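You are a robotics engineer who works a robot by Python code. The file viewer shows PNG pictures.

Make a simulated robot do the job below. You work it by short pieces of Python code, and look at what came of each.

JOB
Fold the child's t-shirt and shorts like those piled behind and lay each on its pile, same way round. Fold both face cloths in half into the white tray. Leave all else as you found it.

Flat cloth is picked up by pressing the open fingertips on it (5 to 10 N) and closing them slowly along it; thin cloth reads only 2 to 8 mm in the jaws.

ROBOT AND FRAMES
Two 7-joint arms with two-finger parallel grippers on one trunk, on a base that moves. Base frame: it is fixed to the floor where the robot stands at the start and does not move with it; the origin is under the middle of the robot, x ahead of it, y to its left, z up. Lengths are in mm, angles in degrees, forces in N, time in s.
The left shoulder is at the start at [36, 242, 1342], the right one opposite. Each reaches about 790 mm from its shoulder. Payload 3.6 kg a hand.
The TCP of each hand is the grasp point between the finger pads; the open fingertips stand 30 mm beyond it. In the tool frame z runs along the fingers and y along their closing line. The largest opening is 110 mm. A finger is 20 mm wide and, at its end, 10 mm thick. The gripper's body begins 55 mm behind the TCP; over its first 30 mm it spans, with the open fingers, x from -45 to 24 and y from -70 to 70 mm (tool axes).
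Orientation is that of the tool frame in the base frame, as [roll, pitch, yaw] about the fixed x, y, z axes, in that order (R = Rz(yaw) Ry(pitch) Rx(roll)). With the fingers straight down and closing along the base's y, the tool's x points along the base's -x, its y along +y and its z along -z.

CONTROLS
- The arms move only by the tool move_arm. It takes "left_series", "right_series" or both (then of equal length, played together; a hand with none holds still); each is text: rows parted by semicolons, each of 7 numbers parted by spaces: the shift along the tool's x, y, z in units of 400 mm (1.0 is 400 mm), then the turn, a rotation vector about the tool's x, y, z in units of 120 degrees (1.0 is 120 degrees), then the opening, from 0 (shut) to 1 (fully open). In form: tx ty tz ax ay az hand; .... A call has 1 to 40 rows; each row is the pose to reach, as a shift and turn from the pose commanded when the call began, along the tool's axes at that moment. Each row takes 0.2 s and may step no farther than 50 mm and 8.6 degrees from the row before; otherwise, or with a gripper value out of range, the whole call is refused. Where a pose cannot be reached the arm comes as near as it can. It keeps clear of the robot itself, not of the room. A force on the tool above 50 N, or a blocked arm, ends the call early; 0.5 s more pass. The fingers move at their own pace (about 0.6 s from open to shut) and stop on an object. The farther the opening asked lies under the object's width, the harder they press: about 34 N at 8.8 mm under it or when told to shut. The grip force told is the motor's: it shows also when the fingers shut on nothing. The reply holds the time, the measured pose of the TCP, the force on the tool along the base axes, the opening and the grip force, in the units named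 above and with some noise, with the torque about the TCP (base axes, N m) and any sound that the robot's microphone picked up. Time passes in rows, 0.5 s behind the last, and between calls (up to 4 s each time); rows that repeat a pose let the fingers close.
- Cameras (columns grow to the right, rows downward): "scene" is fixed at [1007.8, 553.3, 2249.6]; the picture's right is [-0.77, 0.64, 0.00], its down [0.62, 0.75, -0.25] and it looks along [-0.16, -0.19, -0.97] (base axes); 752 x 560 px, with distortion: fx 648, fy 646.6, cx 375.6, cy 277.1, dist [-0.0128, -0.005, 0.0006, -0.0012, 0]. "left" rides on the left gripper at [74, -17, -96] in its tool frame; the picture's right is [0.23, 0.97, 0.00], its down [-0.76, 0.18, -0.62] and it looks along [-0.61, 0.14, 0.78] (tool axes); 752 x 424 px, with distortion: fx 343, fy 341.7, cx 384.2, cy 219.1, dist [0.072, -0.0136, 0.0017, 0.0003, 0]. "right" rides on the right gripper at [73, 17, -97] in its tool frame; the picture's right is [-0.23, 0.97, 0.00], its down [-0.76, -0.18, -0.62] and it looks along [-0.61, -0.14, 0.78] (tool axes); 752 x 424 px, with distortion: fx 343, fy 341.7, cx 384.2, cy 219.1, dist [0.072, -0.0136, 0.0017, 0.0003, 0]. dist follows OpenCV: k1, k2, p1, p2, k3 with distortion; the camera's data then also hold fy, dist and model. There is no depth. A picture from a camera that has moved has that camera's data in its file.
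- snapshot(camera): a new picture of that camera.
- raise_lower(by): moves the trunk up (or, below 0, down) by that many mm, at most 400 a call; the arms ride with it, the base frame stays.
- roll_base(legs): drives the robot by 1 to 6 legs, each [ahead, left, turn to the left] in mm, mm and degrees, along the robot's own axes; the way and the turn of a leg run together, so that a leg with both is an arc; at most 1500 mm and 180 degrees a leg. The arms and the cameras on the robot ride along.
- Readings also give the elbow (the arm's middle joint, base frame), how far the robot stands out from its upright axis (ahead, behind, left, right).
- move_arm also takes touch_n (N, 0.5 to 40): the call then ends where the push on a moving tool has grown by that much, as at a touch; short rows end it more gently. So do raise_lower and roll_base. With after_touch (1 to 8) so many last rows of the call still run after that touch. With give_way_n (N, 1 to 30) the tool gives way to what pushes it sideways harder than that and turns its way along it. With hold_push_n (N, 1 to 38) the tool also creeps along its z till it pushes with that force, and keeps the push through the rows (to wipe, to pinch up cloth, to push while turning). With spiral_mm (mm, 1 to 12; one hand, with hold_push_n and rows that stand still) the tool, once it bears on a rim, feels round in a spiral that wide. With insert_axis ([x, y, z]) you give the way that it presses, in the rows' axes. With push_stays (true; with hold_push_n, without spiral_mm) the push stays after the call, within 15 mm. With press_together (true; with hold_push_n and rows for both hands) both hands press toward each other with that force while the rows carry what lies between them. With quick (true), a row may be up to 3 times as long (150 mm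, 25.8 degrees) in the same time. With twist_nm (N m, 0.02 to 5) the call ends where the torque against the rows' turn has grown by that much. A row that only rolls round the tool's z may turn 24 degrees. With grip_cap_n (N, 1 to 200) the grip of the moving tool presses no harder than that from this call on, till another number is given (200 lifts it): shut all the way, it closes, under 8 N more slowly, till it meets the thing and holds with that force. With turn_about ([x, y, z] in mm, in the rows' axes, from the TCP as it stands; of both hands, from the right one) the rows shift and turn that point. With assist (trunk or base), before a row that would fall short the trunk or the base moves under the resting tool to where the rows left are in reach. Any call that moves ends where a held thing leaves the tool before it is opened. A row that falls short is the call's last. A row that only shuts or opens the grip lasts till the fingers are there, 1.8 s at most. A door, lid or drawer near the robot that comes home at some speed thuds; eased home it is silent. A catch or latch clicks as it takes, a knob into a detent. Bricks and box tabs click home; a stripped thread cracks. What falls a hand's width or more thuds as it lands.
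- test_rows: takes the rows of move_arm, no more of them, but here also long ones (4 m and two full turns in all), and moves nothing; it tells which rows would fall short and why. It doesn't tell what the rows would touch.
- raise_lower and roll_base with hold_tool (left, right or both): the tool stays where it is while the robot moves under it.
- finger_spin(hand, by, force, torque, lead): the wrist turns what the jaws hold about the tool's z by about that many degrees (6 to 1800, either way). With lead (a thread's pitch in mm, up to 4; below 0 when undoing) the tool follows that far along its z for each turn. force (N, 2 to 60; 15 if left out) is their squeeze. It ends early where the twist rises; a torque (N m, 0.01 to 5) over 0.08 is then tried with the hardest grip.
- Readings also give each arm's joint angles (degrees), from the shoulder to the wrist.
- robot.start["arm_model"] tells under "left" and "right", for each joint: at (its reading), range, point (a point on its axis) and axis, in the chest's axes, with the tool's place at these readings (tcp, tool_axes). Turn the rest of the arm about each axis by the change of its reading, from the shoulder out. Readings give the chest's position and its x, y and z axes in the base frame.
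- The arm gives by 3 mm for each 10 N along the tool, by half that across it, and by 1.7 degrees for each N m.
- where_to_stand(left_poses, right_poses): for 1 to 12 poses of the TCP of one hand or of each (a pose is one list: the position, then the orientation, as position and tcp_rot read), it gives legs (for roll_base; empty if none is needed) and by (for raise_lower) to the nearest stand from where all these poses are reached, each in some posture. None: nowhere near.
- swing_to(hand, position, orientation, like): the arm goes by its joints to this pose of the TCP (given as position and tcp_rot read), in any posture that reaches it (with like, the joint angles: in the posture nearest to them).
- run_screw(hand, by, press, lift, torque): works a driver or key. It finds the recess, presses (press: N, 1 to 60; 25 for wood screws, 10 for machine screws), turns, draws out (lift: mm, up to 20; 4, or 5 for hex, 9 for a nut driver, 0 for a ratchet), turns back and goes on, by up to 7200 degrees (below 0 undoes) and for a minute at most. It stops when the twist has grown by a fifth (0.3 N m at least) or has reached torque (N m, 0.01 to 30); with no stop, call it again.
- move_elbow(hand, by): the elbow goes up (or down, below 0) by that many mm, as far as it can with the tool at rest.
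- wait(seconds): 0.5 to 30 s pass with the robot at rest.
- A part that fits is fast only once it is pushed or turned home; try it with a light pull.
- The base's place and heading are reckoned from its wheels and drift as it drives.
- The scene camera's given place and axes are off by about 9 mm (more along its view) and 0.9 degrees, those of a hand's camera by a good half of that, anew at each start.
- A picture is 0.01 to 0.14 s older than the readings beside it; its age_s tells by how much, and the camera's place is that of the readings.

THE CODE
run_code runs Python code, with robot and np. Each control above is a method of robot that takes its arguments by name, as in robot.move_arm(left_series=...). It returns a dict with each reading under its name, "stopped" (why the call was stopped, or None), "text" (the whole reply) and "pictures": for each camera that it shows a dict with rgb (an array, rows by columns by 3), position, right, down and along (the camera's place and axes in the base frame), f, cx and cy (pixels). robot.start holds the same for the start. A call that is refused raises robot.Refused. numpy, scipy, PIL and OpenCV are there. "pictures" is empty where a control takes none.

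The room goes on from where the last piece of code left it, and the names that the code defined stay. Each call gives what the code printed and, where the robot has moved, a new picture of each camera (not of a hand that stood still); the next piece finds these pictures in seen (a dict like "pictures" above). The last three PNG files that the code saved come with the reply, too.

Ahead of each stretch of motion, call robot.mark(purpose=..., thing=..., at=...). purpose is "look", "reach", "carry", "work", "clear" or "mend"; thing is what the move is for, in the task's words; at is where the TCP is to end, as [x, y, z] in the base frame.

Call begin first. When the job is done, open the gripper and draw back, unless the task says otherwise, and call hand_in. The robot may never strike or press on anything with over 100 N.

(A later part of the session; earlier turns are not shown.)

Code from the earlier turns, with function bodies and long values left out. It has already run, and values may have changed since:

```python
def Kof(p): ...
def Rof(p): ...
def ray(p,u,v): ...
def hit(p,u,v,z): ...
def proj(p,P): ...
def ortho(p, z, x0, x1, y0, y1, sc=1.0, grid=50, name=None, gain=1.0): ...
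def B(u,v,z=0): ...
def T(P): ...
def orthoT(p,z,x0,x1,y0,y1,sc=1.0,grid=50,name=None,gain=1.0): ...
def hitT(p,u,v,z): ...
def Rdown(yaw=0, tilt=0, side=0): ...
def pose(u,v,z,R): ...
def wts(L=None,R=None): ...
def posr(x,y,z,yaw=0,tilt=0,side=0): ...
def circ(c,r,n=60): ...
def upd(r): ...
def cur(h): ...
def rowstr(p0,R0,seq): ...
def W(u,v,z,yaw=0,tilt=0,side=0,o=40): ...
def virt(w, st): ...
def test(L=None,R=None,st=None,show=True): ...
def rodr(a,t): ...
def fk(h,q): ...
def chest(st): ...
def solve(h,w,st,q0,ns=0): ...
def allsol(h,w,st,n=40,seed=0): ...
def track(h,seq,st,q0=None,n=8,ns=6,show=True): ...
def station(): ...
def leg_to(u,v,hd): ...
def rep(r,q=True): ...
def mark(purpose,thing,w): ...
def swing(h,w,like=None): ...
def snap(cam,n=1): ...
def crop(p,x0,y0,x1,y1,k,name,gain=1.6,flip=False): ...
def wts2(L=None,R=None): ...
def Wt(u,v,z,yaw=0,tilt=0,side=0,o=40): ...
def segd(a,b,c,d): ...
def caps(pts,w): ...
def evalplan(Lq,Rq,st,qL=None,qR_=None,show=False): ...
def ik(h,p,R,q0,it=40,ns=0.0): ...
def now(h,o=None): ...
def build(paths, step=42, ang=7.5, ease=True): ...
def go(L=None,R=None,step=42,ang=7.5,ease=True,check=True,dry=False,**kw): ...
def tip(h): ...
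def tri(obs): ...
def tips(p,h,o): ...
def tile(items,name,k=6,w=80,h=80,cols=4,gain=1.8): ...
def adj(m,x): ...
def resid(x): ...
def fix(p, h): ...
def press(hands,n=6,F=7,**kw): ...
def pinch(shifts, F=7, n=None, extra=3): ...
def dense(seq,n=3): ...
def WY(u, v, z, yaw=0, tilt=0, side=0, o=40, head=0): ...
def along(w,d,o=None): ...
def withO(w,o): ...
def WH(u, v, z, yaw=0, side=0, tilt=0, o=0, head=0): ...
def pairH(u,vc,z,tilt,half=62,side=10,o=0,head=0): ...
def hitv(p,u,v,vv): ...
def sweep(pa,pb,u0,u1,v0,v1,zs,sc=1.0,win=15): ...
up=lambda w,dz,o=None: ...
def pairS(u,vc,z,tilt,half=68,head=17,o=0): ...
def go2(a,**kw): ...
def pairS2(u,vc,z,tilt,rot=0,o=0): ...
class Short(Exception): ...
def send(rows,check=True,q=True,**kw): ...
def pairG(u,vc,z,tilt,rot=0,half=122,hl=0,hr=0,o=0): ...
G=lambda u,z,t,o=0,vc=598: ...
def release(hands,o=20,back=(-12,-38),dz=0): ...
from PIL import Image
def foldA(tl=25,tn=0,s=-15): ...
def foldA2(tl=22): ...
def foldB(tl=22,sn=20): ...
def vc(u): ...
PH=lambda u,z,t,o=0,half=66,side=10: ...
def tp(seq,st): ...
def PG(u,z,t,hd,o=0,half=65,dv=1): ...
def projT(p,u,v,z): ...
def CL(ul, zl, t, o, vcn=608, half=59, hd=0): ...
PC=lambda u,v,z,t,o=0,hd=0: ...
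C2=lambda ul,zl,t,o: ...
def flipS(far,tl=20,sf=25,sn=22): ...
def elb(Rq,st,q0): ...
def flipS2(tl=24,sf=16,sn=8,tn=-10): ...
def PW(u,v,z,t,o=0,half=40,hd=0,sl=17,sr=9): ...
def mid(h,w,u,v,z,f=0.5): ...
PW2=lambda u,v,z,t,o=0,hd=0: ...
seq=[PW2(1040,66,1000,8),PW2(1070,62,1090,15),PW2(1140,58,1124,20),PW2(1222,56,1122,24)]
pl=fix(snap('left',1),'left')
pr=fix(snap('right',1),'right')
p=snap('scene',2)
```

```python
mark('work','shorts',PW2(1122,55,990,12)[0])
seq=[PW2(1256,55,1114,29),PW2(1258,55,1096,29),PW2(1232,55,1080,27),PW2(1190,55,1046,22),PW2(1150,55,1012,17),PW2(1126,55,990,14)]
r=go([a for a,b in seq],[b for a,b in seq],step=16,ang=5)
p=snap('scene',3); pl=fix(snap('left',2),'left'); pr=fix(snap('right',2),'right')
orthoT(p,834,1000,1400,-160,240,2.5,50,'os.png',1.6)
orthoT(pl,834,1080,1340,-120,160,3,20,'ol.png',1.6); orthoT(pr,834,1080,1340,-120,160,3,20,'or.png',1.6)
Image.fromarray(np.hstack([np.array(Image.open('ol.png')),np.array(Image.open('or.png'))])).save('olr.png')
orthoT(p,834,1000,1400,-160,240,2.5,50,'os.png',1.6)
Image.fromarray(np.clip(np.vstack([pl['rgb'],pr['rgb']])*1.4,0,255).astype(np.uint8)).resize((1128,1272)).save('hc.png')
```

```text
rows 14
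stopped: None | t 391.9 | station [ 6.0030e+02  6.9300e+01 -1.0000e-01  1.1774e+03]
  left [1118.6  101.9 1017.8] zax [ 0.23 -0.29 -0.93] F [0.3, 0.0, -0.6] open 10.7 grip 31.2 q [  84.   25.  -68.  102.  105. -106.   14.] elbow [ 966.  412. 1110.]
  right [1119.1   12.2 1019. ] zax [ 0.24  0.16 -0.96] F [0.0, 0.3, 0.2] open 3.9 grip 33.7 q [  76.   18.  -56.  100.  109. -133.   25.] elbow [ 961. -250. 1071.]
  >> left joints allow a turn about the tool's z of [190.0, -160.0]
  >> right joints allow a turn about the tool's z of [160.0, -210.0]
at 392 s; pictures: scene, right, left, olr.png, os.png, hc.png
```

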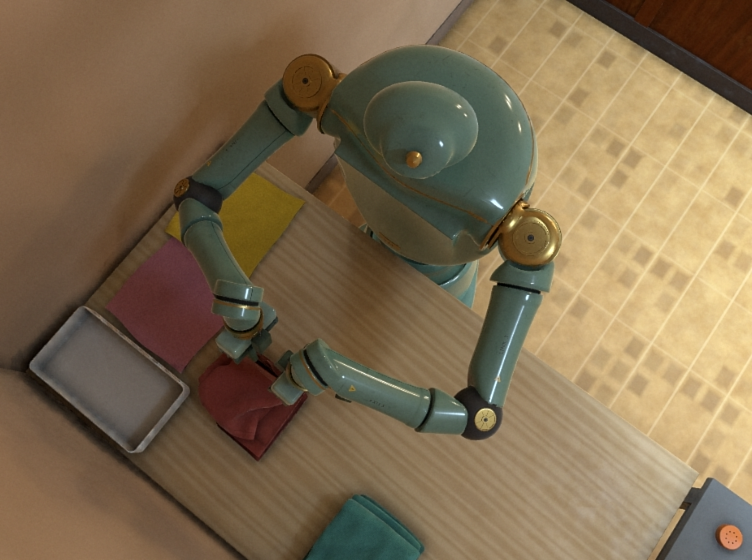

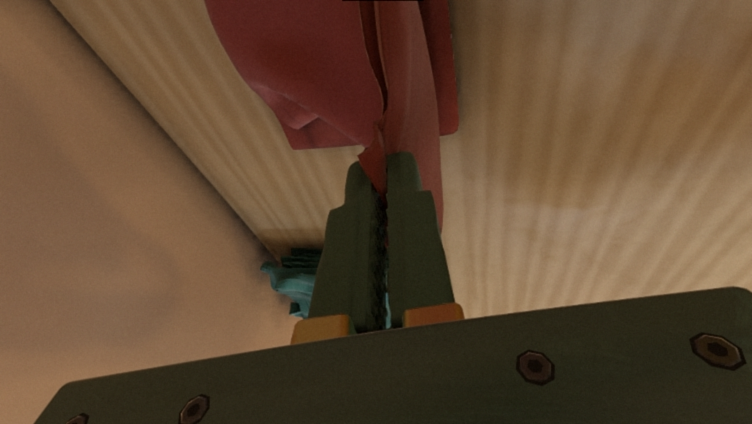

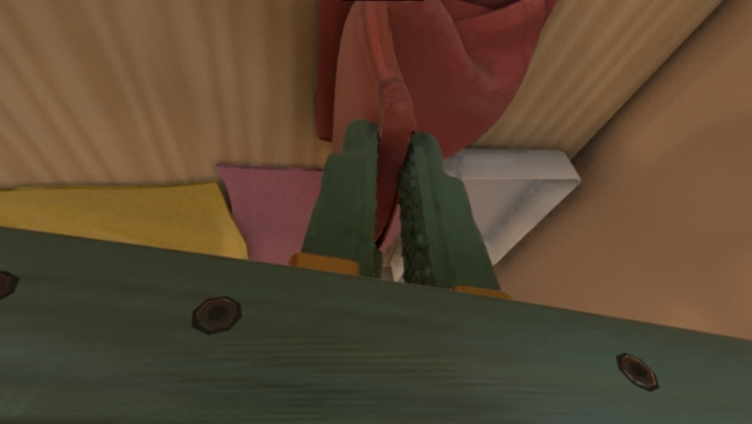

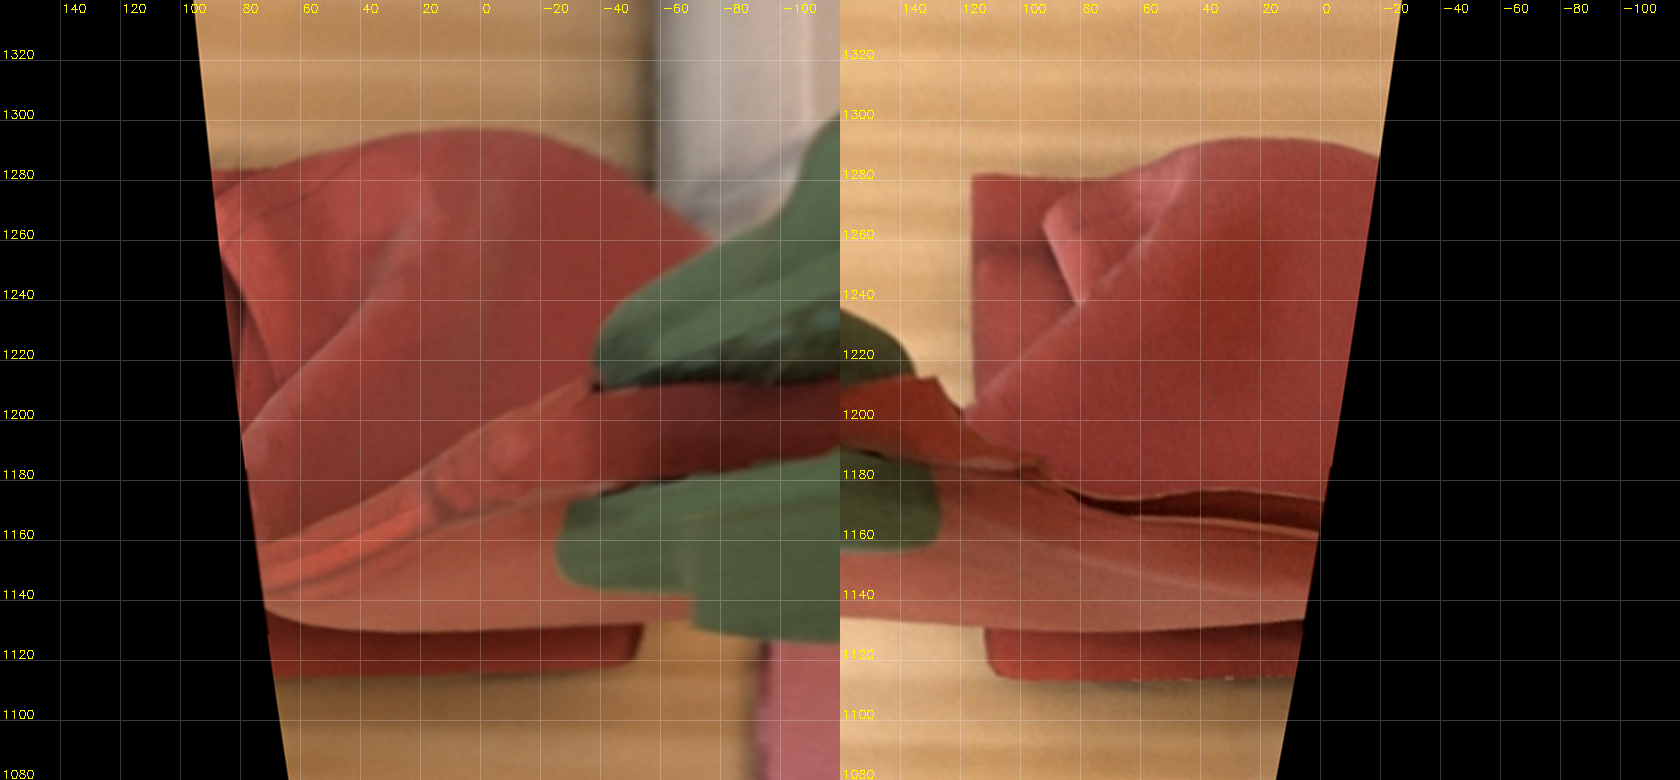

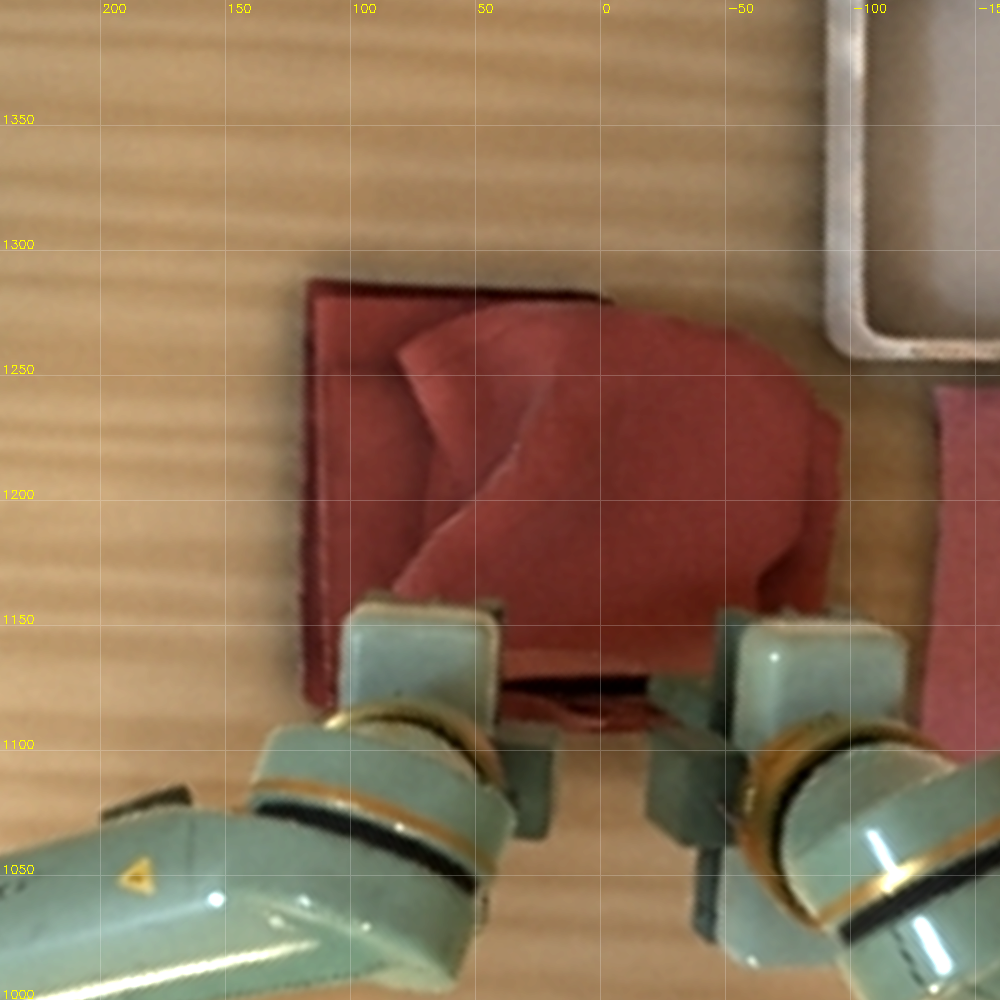

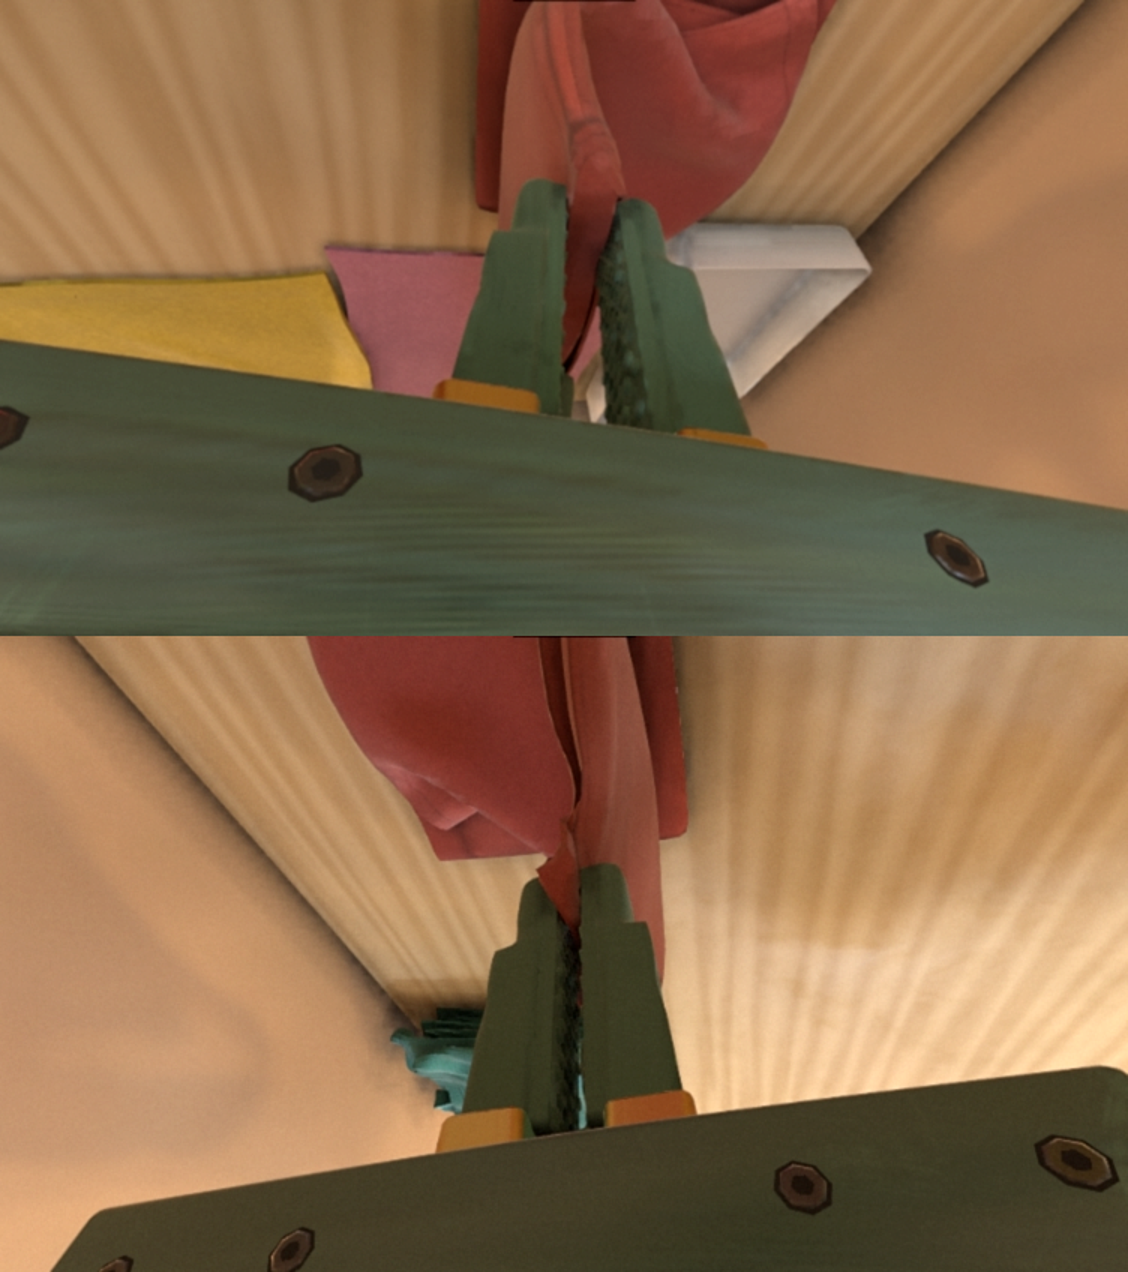

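```python
seq=[PW2(1080,57,968,18),PW2(1030,58,935,23),PW2(1000,59,900,26)]
r=go([a for a,b in seq],[b for a,b in seq],step=18,ang=5)
p=snap('scene',3); pl=fix(snap('left',2),'left'); pr=fix(snap('right',2),'right')
orthoT(p,834,950,1350,-160,240,2.5,50,'os.png',1.6)
Image.fromarray(np.clip(np.vstack([pl['rgb'],pr['rgb']])*1.4,0,255).astype(np.uint8)).resize((1128,1272)).save('hc.png')
```

```text
rows 10
stopped: None | t 394.4 | station [ 6.0030e+02  6.9300e+01 -1.0000e-01  1.1776e+03]
  left [988.  104.8 925.6] zax [ 0.42 -0.29 -0.86] F [0.5, 0.2, -0.5] open 10.7 grip 31.7 q [  68.   31.  -80.  135.   73. -108.   36.] elbow [ 921.  445. 1033.]
  right [986.4  15.7 927.2] zax [ 0.43  0.16 -0.89] F [0.0, 0.0, 0.3] open 3.9 grip 34.6 q [  58.   25.  -69.  134.   84. -134.   43.] elbow [ 902. -282.  987.]
  >> left joints allow a turn about the tool's z of [260.0, -170.0]
  >> right joints allow a turn about the tool's z of [130.0, -220.0]
at 394 s; pictures: scene, right, left, os.png, hc.png
```

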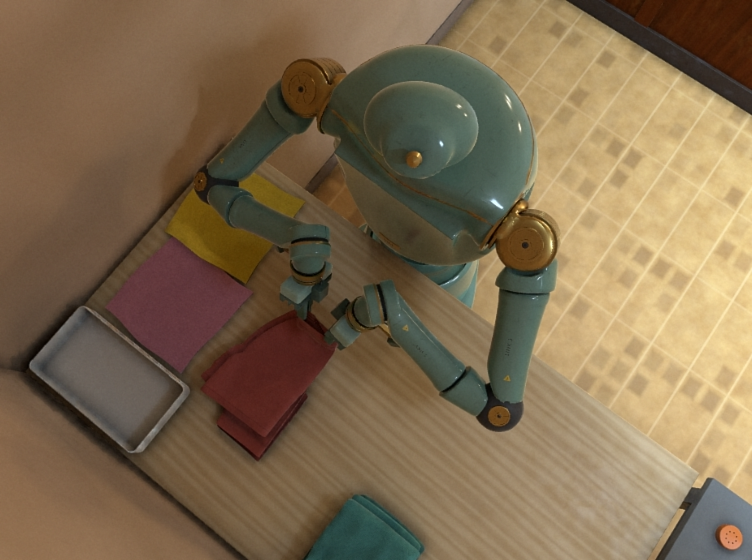

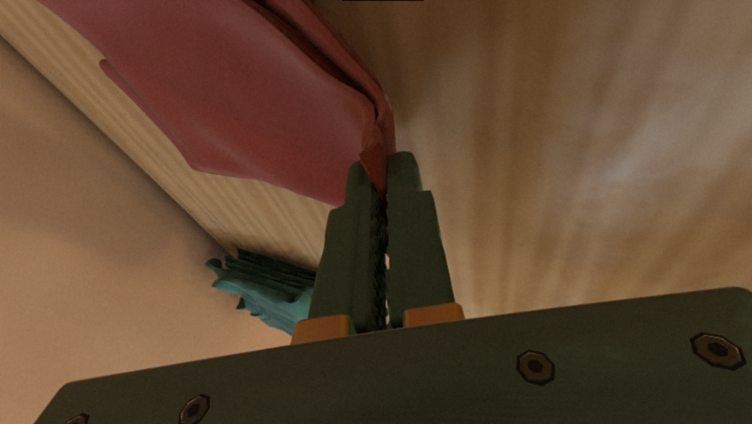

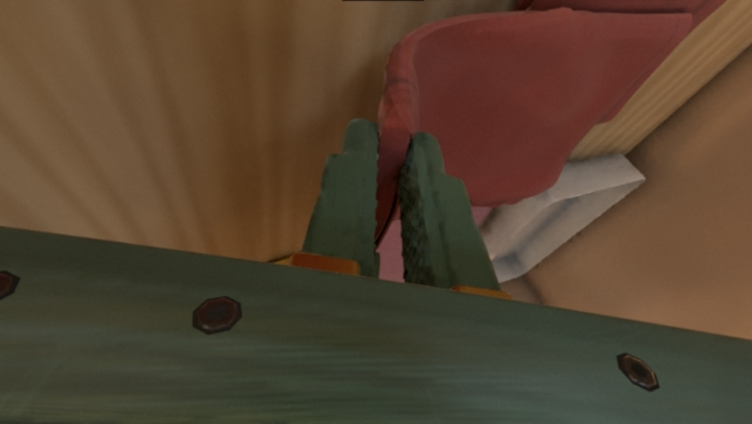

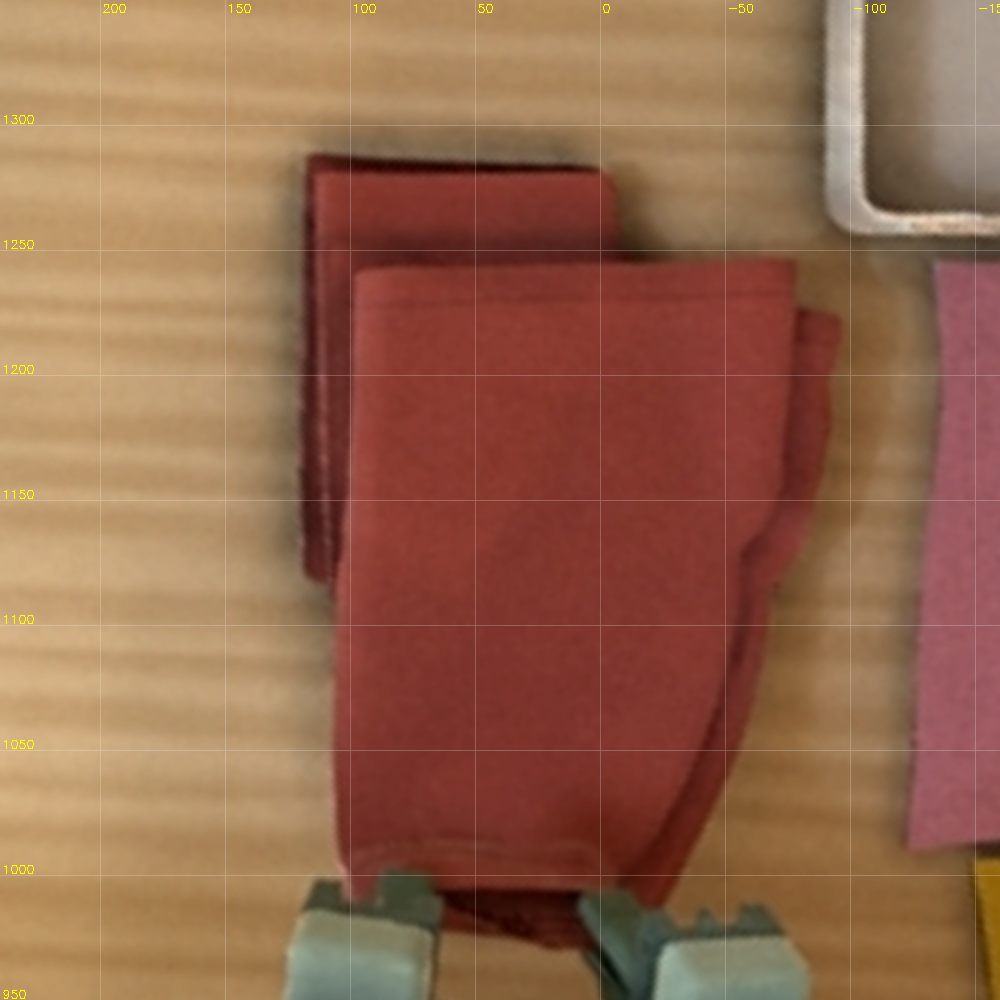

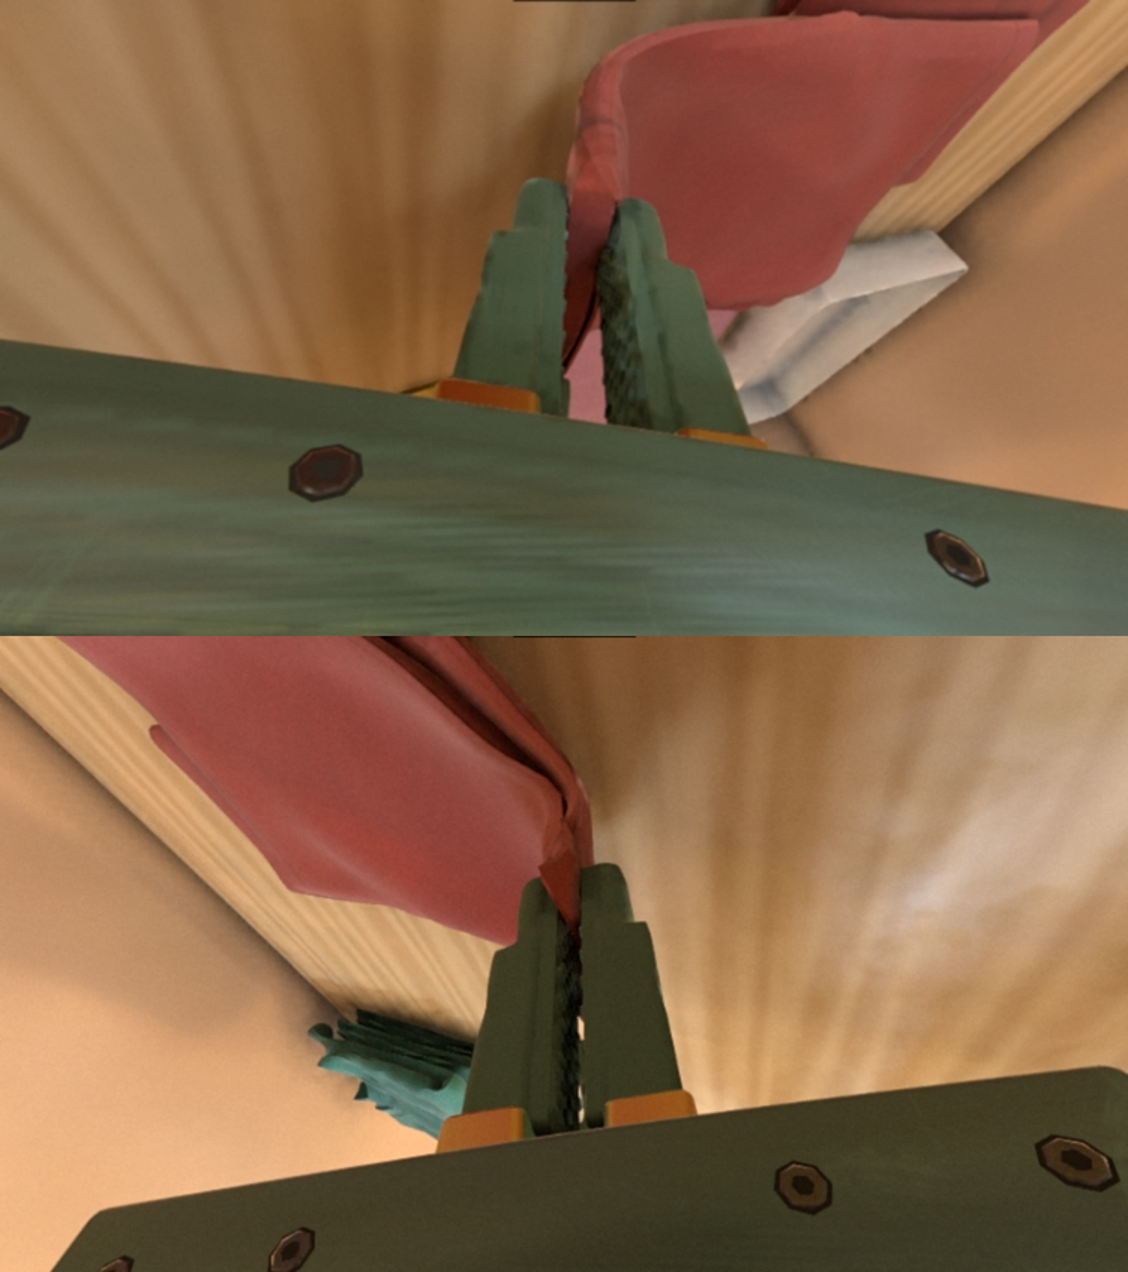

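```python
seq=[PW2(990,59,906,26),PW2(1028,59,946,20),PW2(1080,60,973,14),PW2(1128,60,976,12),PW2(1180,61,953,14)]
r=go([a for a,b in seq],[b for a,b in seq],step=18,ang=5)
p=snap('scene',3); pl=fix(snap('left',2),'left'); pr=fix(snap('right',2),'right')
orthoT(p,838,1000,1350,-160,240,2.5,50,'os.png',1.6)
orthoT(pl,838,1080,1340,-120,160,3,20,'ol.png',1.6); orthoT(pr,838,1080,1340,-120,160,3,20,'or.png',1.6)
Image.fromarray(np.hstack([np.array(Image.open('ol.png')),np.array(Image.open('or.png'))])).save('olr.png')
orthoT(p,838,1000,1350,-160,240,2.5,50,'os.png',1.6)
Image.fromarray(np.clip(np.vstack([pl['rgb'],pr['rgb']])*1.4,0,255).astype(np.uint8)).resize((1128,1272)).save('hc.png')
```

```text
rows 14
stopped: None | t 397.7 | station [ 6.0030e+02  6.9300e+01 -1.0000e-01  1.1771e+03]
  left [1173.1  108.6  980.3] zax [ 0.23 -0.29 -0.93] F [0.0, -0.4, -0.2] open 10.7 grip 31.5 q [  80.   21.  -65.   87.   99. -102.   -1.] elbow [ 967.  393. 1088.]
  right [1173.5   18.7  982.4] zax [ 0.24  0.16 -0.96] F [-0.5, -0.4, -0.3] open 3.9 grip 33.9 q [  70.   10.  -48.   85.   95. -129.    8.] elbow [ 956. -210. 1042.]
  >> left joints allow a turn about the tool's z of [170.0, -170.0]
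  >> right joints allow a turn about the tool's z of [160.0, -180.0]
at 398 s; pictures: scene, right, left, olr.png, os.png, hc.png
```

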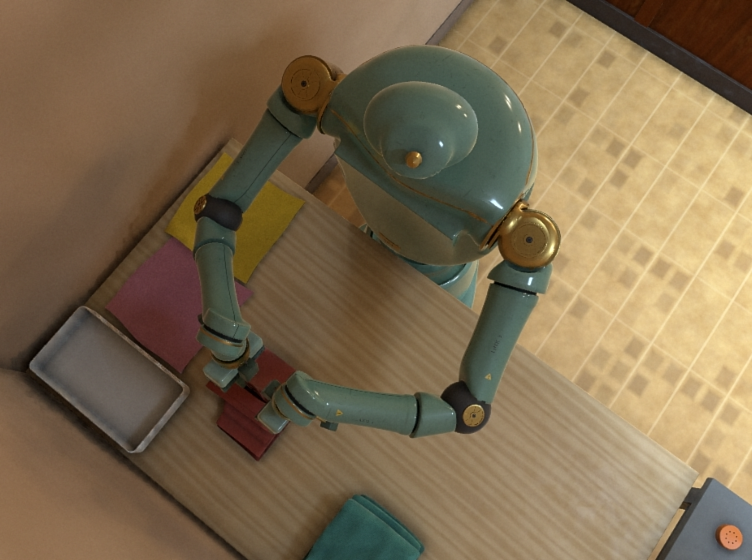

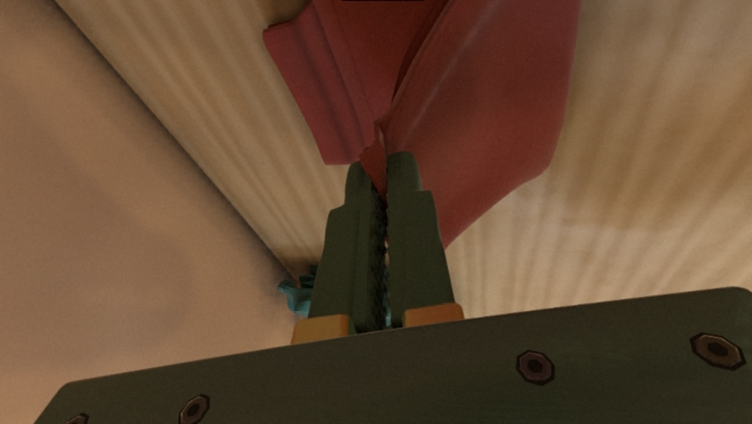

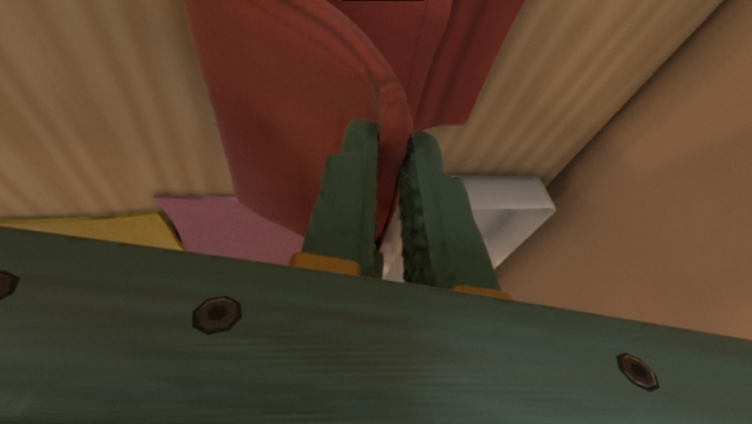

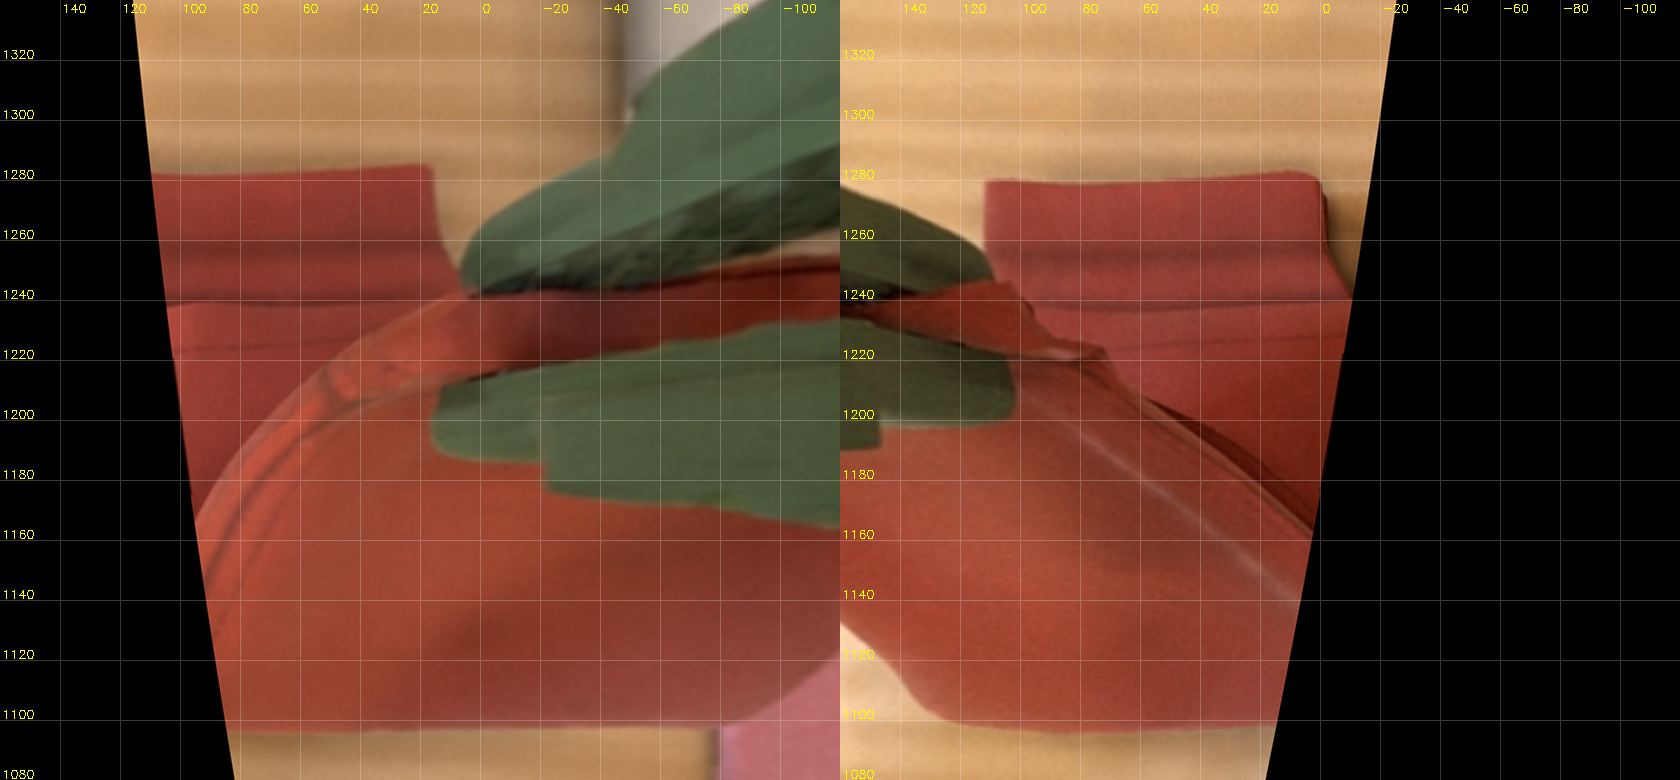

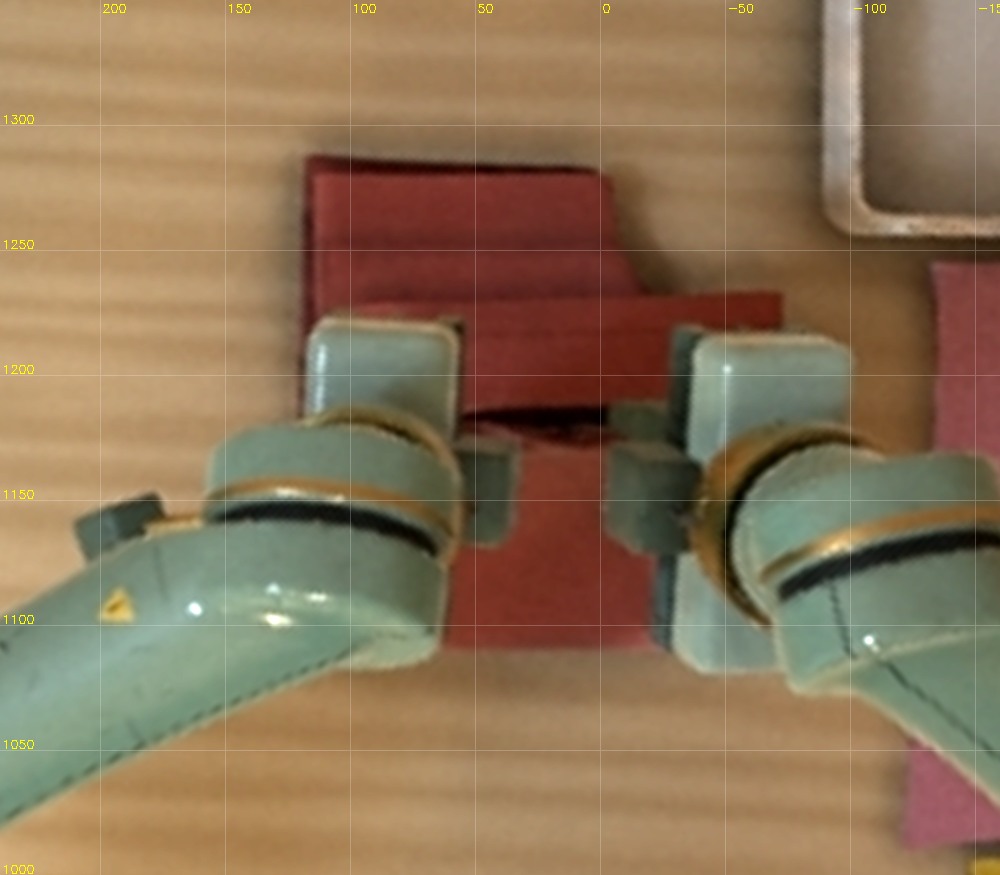

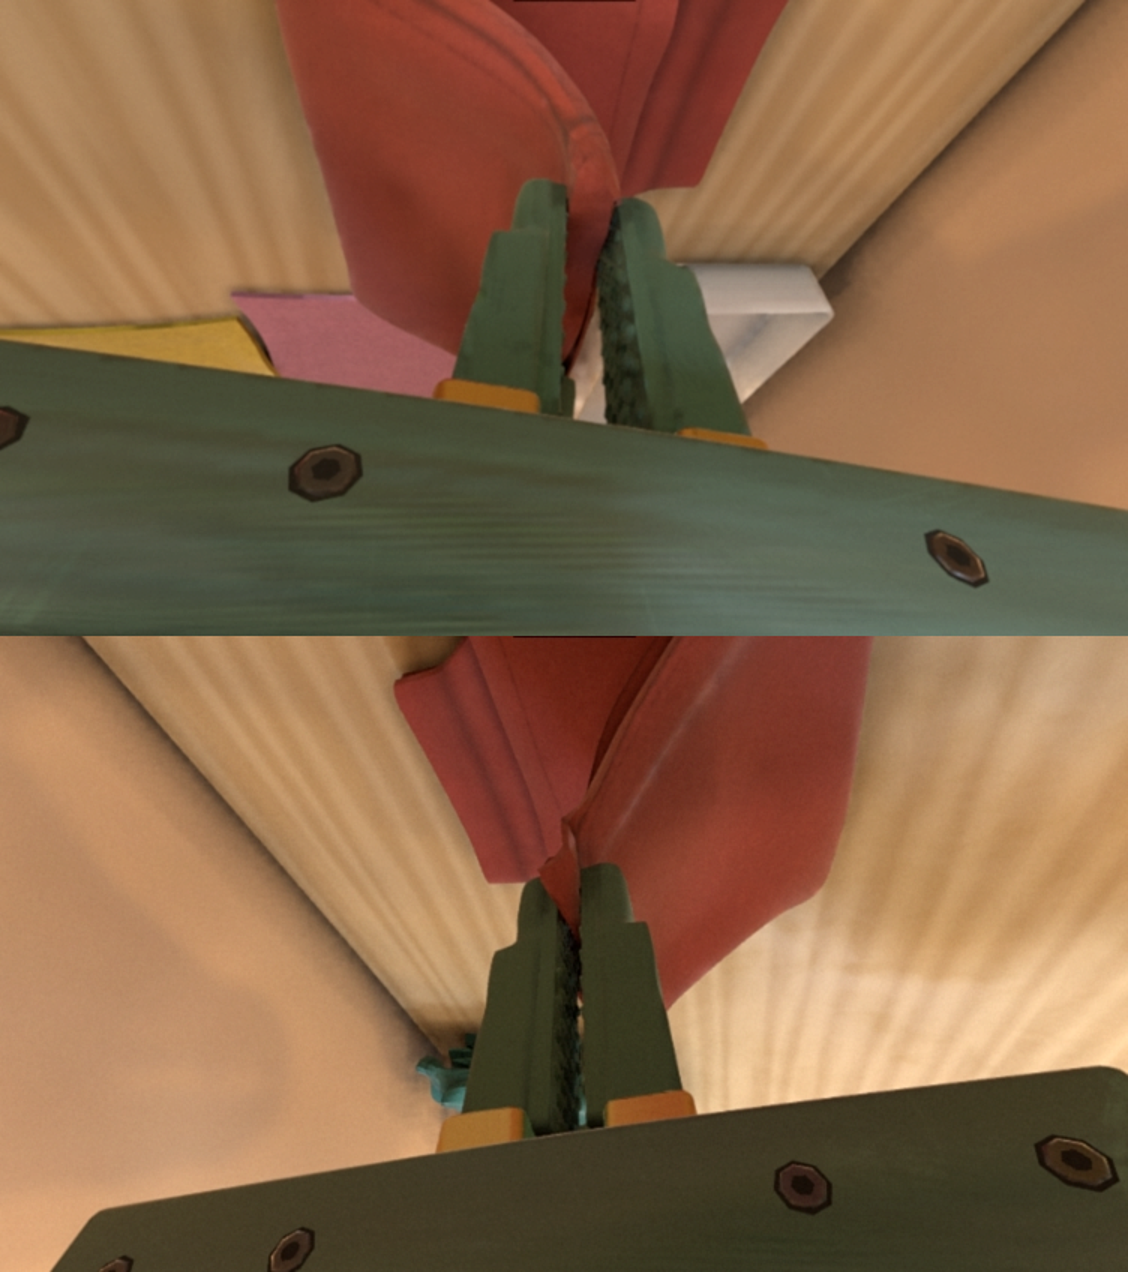

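```python
seq=[PW2(1222,62,917,17),PW2(1246,62.5,880,19),PW2(1254,62.5,856,20)]
r=go([a for a,b in seq],[b for a,b in seq],step=18,ang=5)
p=snap('scene',3); pl=fix(snap('left',2),'left'); pr=fix(snap('right',2),'right')
orthoT(p,838,1000,1350,-160,240,2.5,50,'os.png',1.6)
Image.fromarray(np.clip(np.vstack([pl['rgb'],pr['rgb']])*1.4,0,255).astype(np.uint8)).resize((1128,1272)).save('hc.png')
```

```text
rows 7
stopped: None | t 399.6 | station [ 6.0030e+02  6.9200e+01 -2.0000e-01  1.1771e+03]
  left [1244.   110.1  881.8] zax [ 0.33 -0.3  -0.9 ] F [0.6, -0.1, -0.1] open 10.7 grip 30.9 q [ 72.  13. -64.  65.  80. -81. -25.] elbow [ 960.  352. 1044.]
  right [1243.4   19.4  883.3] zax [ 0.34  0.16 -0.93] F [0.0, -0.2, 0.4] open 3.9 grip 34.5 q [ 66.   5. -49.  63.  67. -97. -22.] elbow [ 947. -181. 1020.]
  >> left joints allow a turn about the tool's z of [140.0, -200.0]
  >> right joints allow a turn about the tool's z of [220.0, -150.0]
at 400 s; pictures: scene, right, left, os.png, hc.png
```

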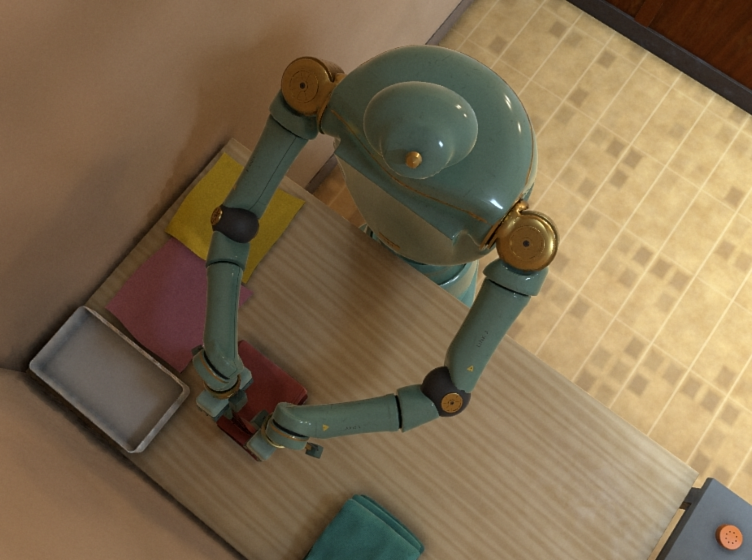

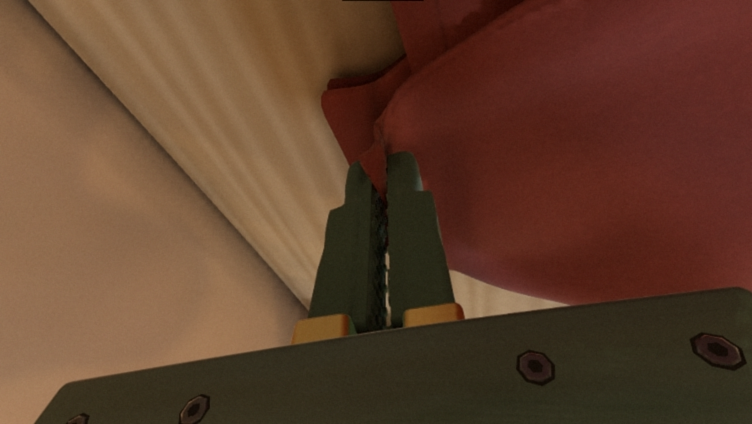

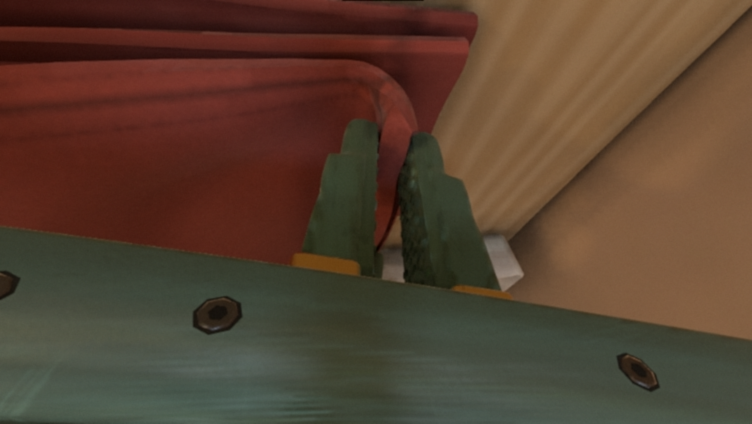

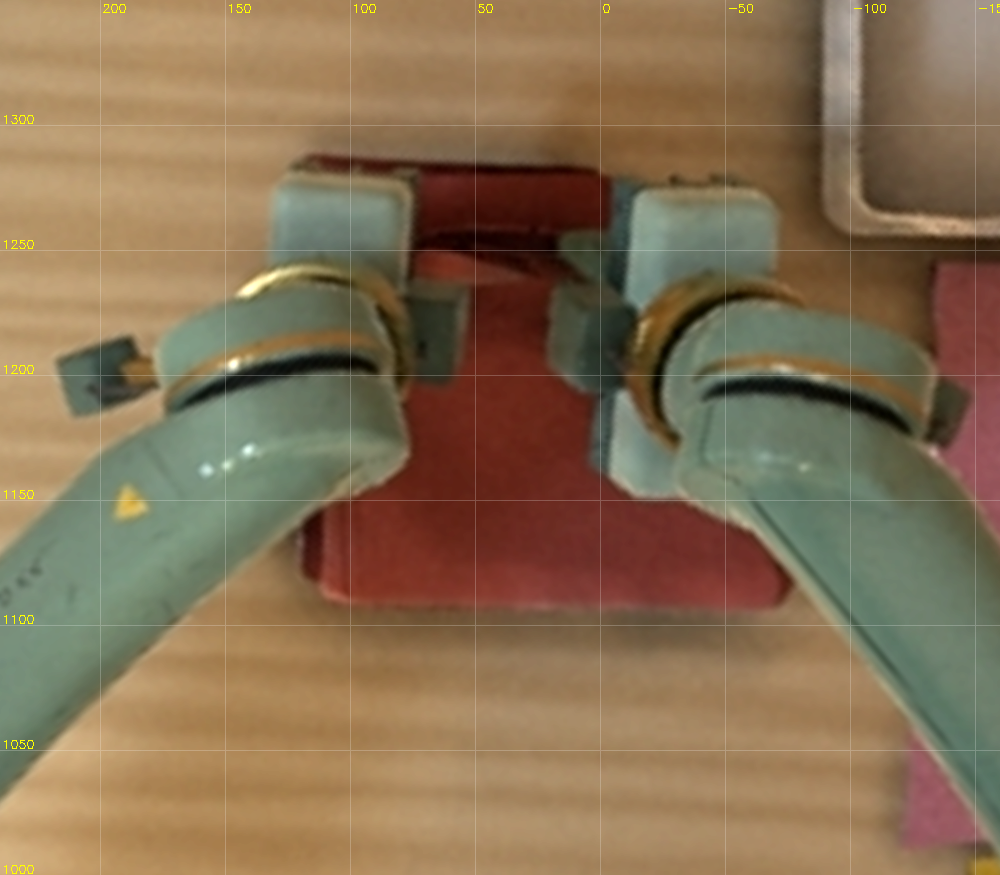

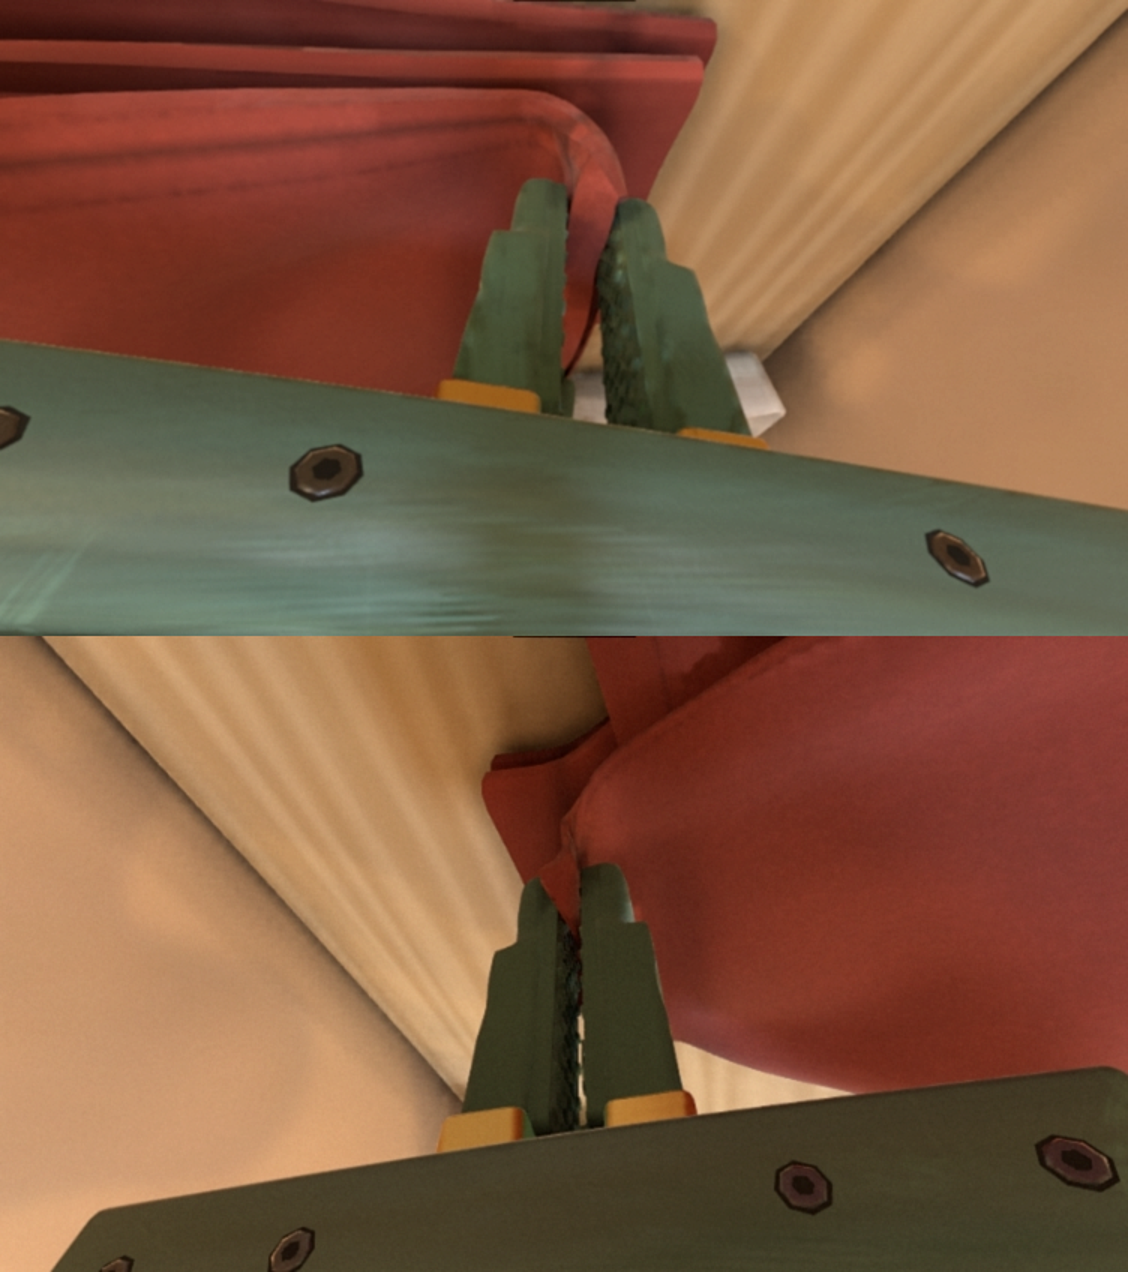

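```python
seq=[PW2(1258,62.5,856,20,19),PW2(1264,62.5,858,20,30),PW2(1274,62.5,859,21,32),PW2(1286,62.5,866,23,32),PW2(1288,62.5,892,24,32),PW2(1268,62.5,925,22,32),PW2(1235,62.5,948,18,32)]
mark('clear','shorts',seq[-1][0])
r=send({'left':[a for a,b in seq],'right':[b for a,b in seq]})
p=snap('scene',3); pl=fix(snap('left',2),'left'); pr=fix(snap('right',2),'right')
orthoT(pl,842,1080,1340,-120,160,3,20,'ol.png',1.6); orthoT(pr,842,1080,1340,-120,160,3,20,'or.png',1.6)
Image.fromarray(np.hstack([np.array(Image.open('ol.png')),np.array(Image.open('or.png'))])).save('olr.png')
orthoT(p,838,1000,1350,-160,240,2.5,50,'os.png',1.6)
Image.fromarray(np.clip(np.vstack([pl['rgb'],pr['rgb']])*1.4,0,255).astype(np.uint8)).resize((1128,1272)).save('hc.png')
```

```text
stopped: None | t 401.4 | station [ 6.0020e+02  6.9300e+01 -1.0000e-01  1.1771e+03]
  left [1227.2  109.9  976.2] zax [ 0.3  -0.29 -0.91] F [0.4, -0.2, -0.6] open 32.6 grip 0.0 q [ 79.  16. -62.  74.  92. -97. -12.] elbow [ 972.  366. 1085.]
  right [1225.8   19.9  976.6] zax [ 0.32  0.15 -0.94] F [-0.1, -0.2, 0.3] open 32.9 grip 0.0 q [  71.    5.  -45.   73.   80. -118.   -8.] elbow [ 962. -185. 1048.]
  >> left joints allow a turn about the tool's z of [160.0, -180.0]
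  >> right joints allow a turn about the tool's z of [200.0, -160.0]
at 401 s; pictures: scene, right, left, olr.png, os.png, hc.png
```

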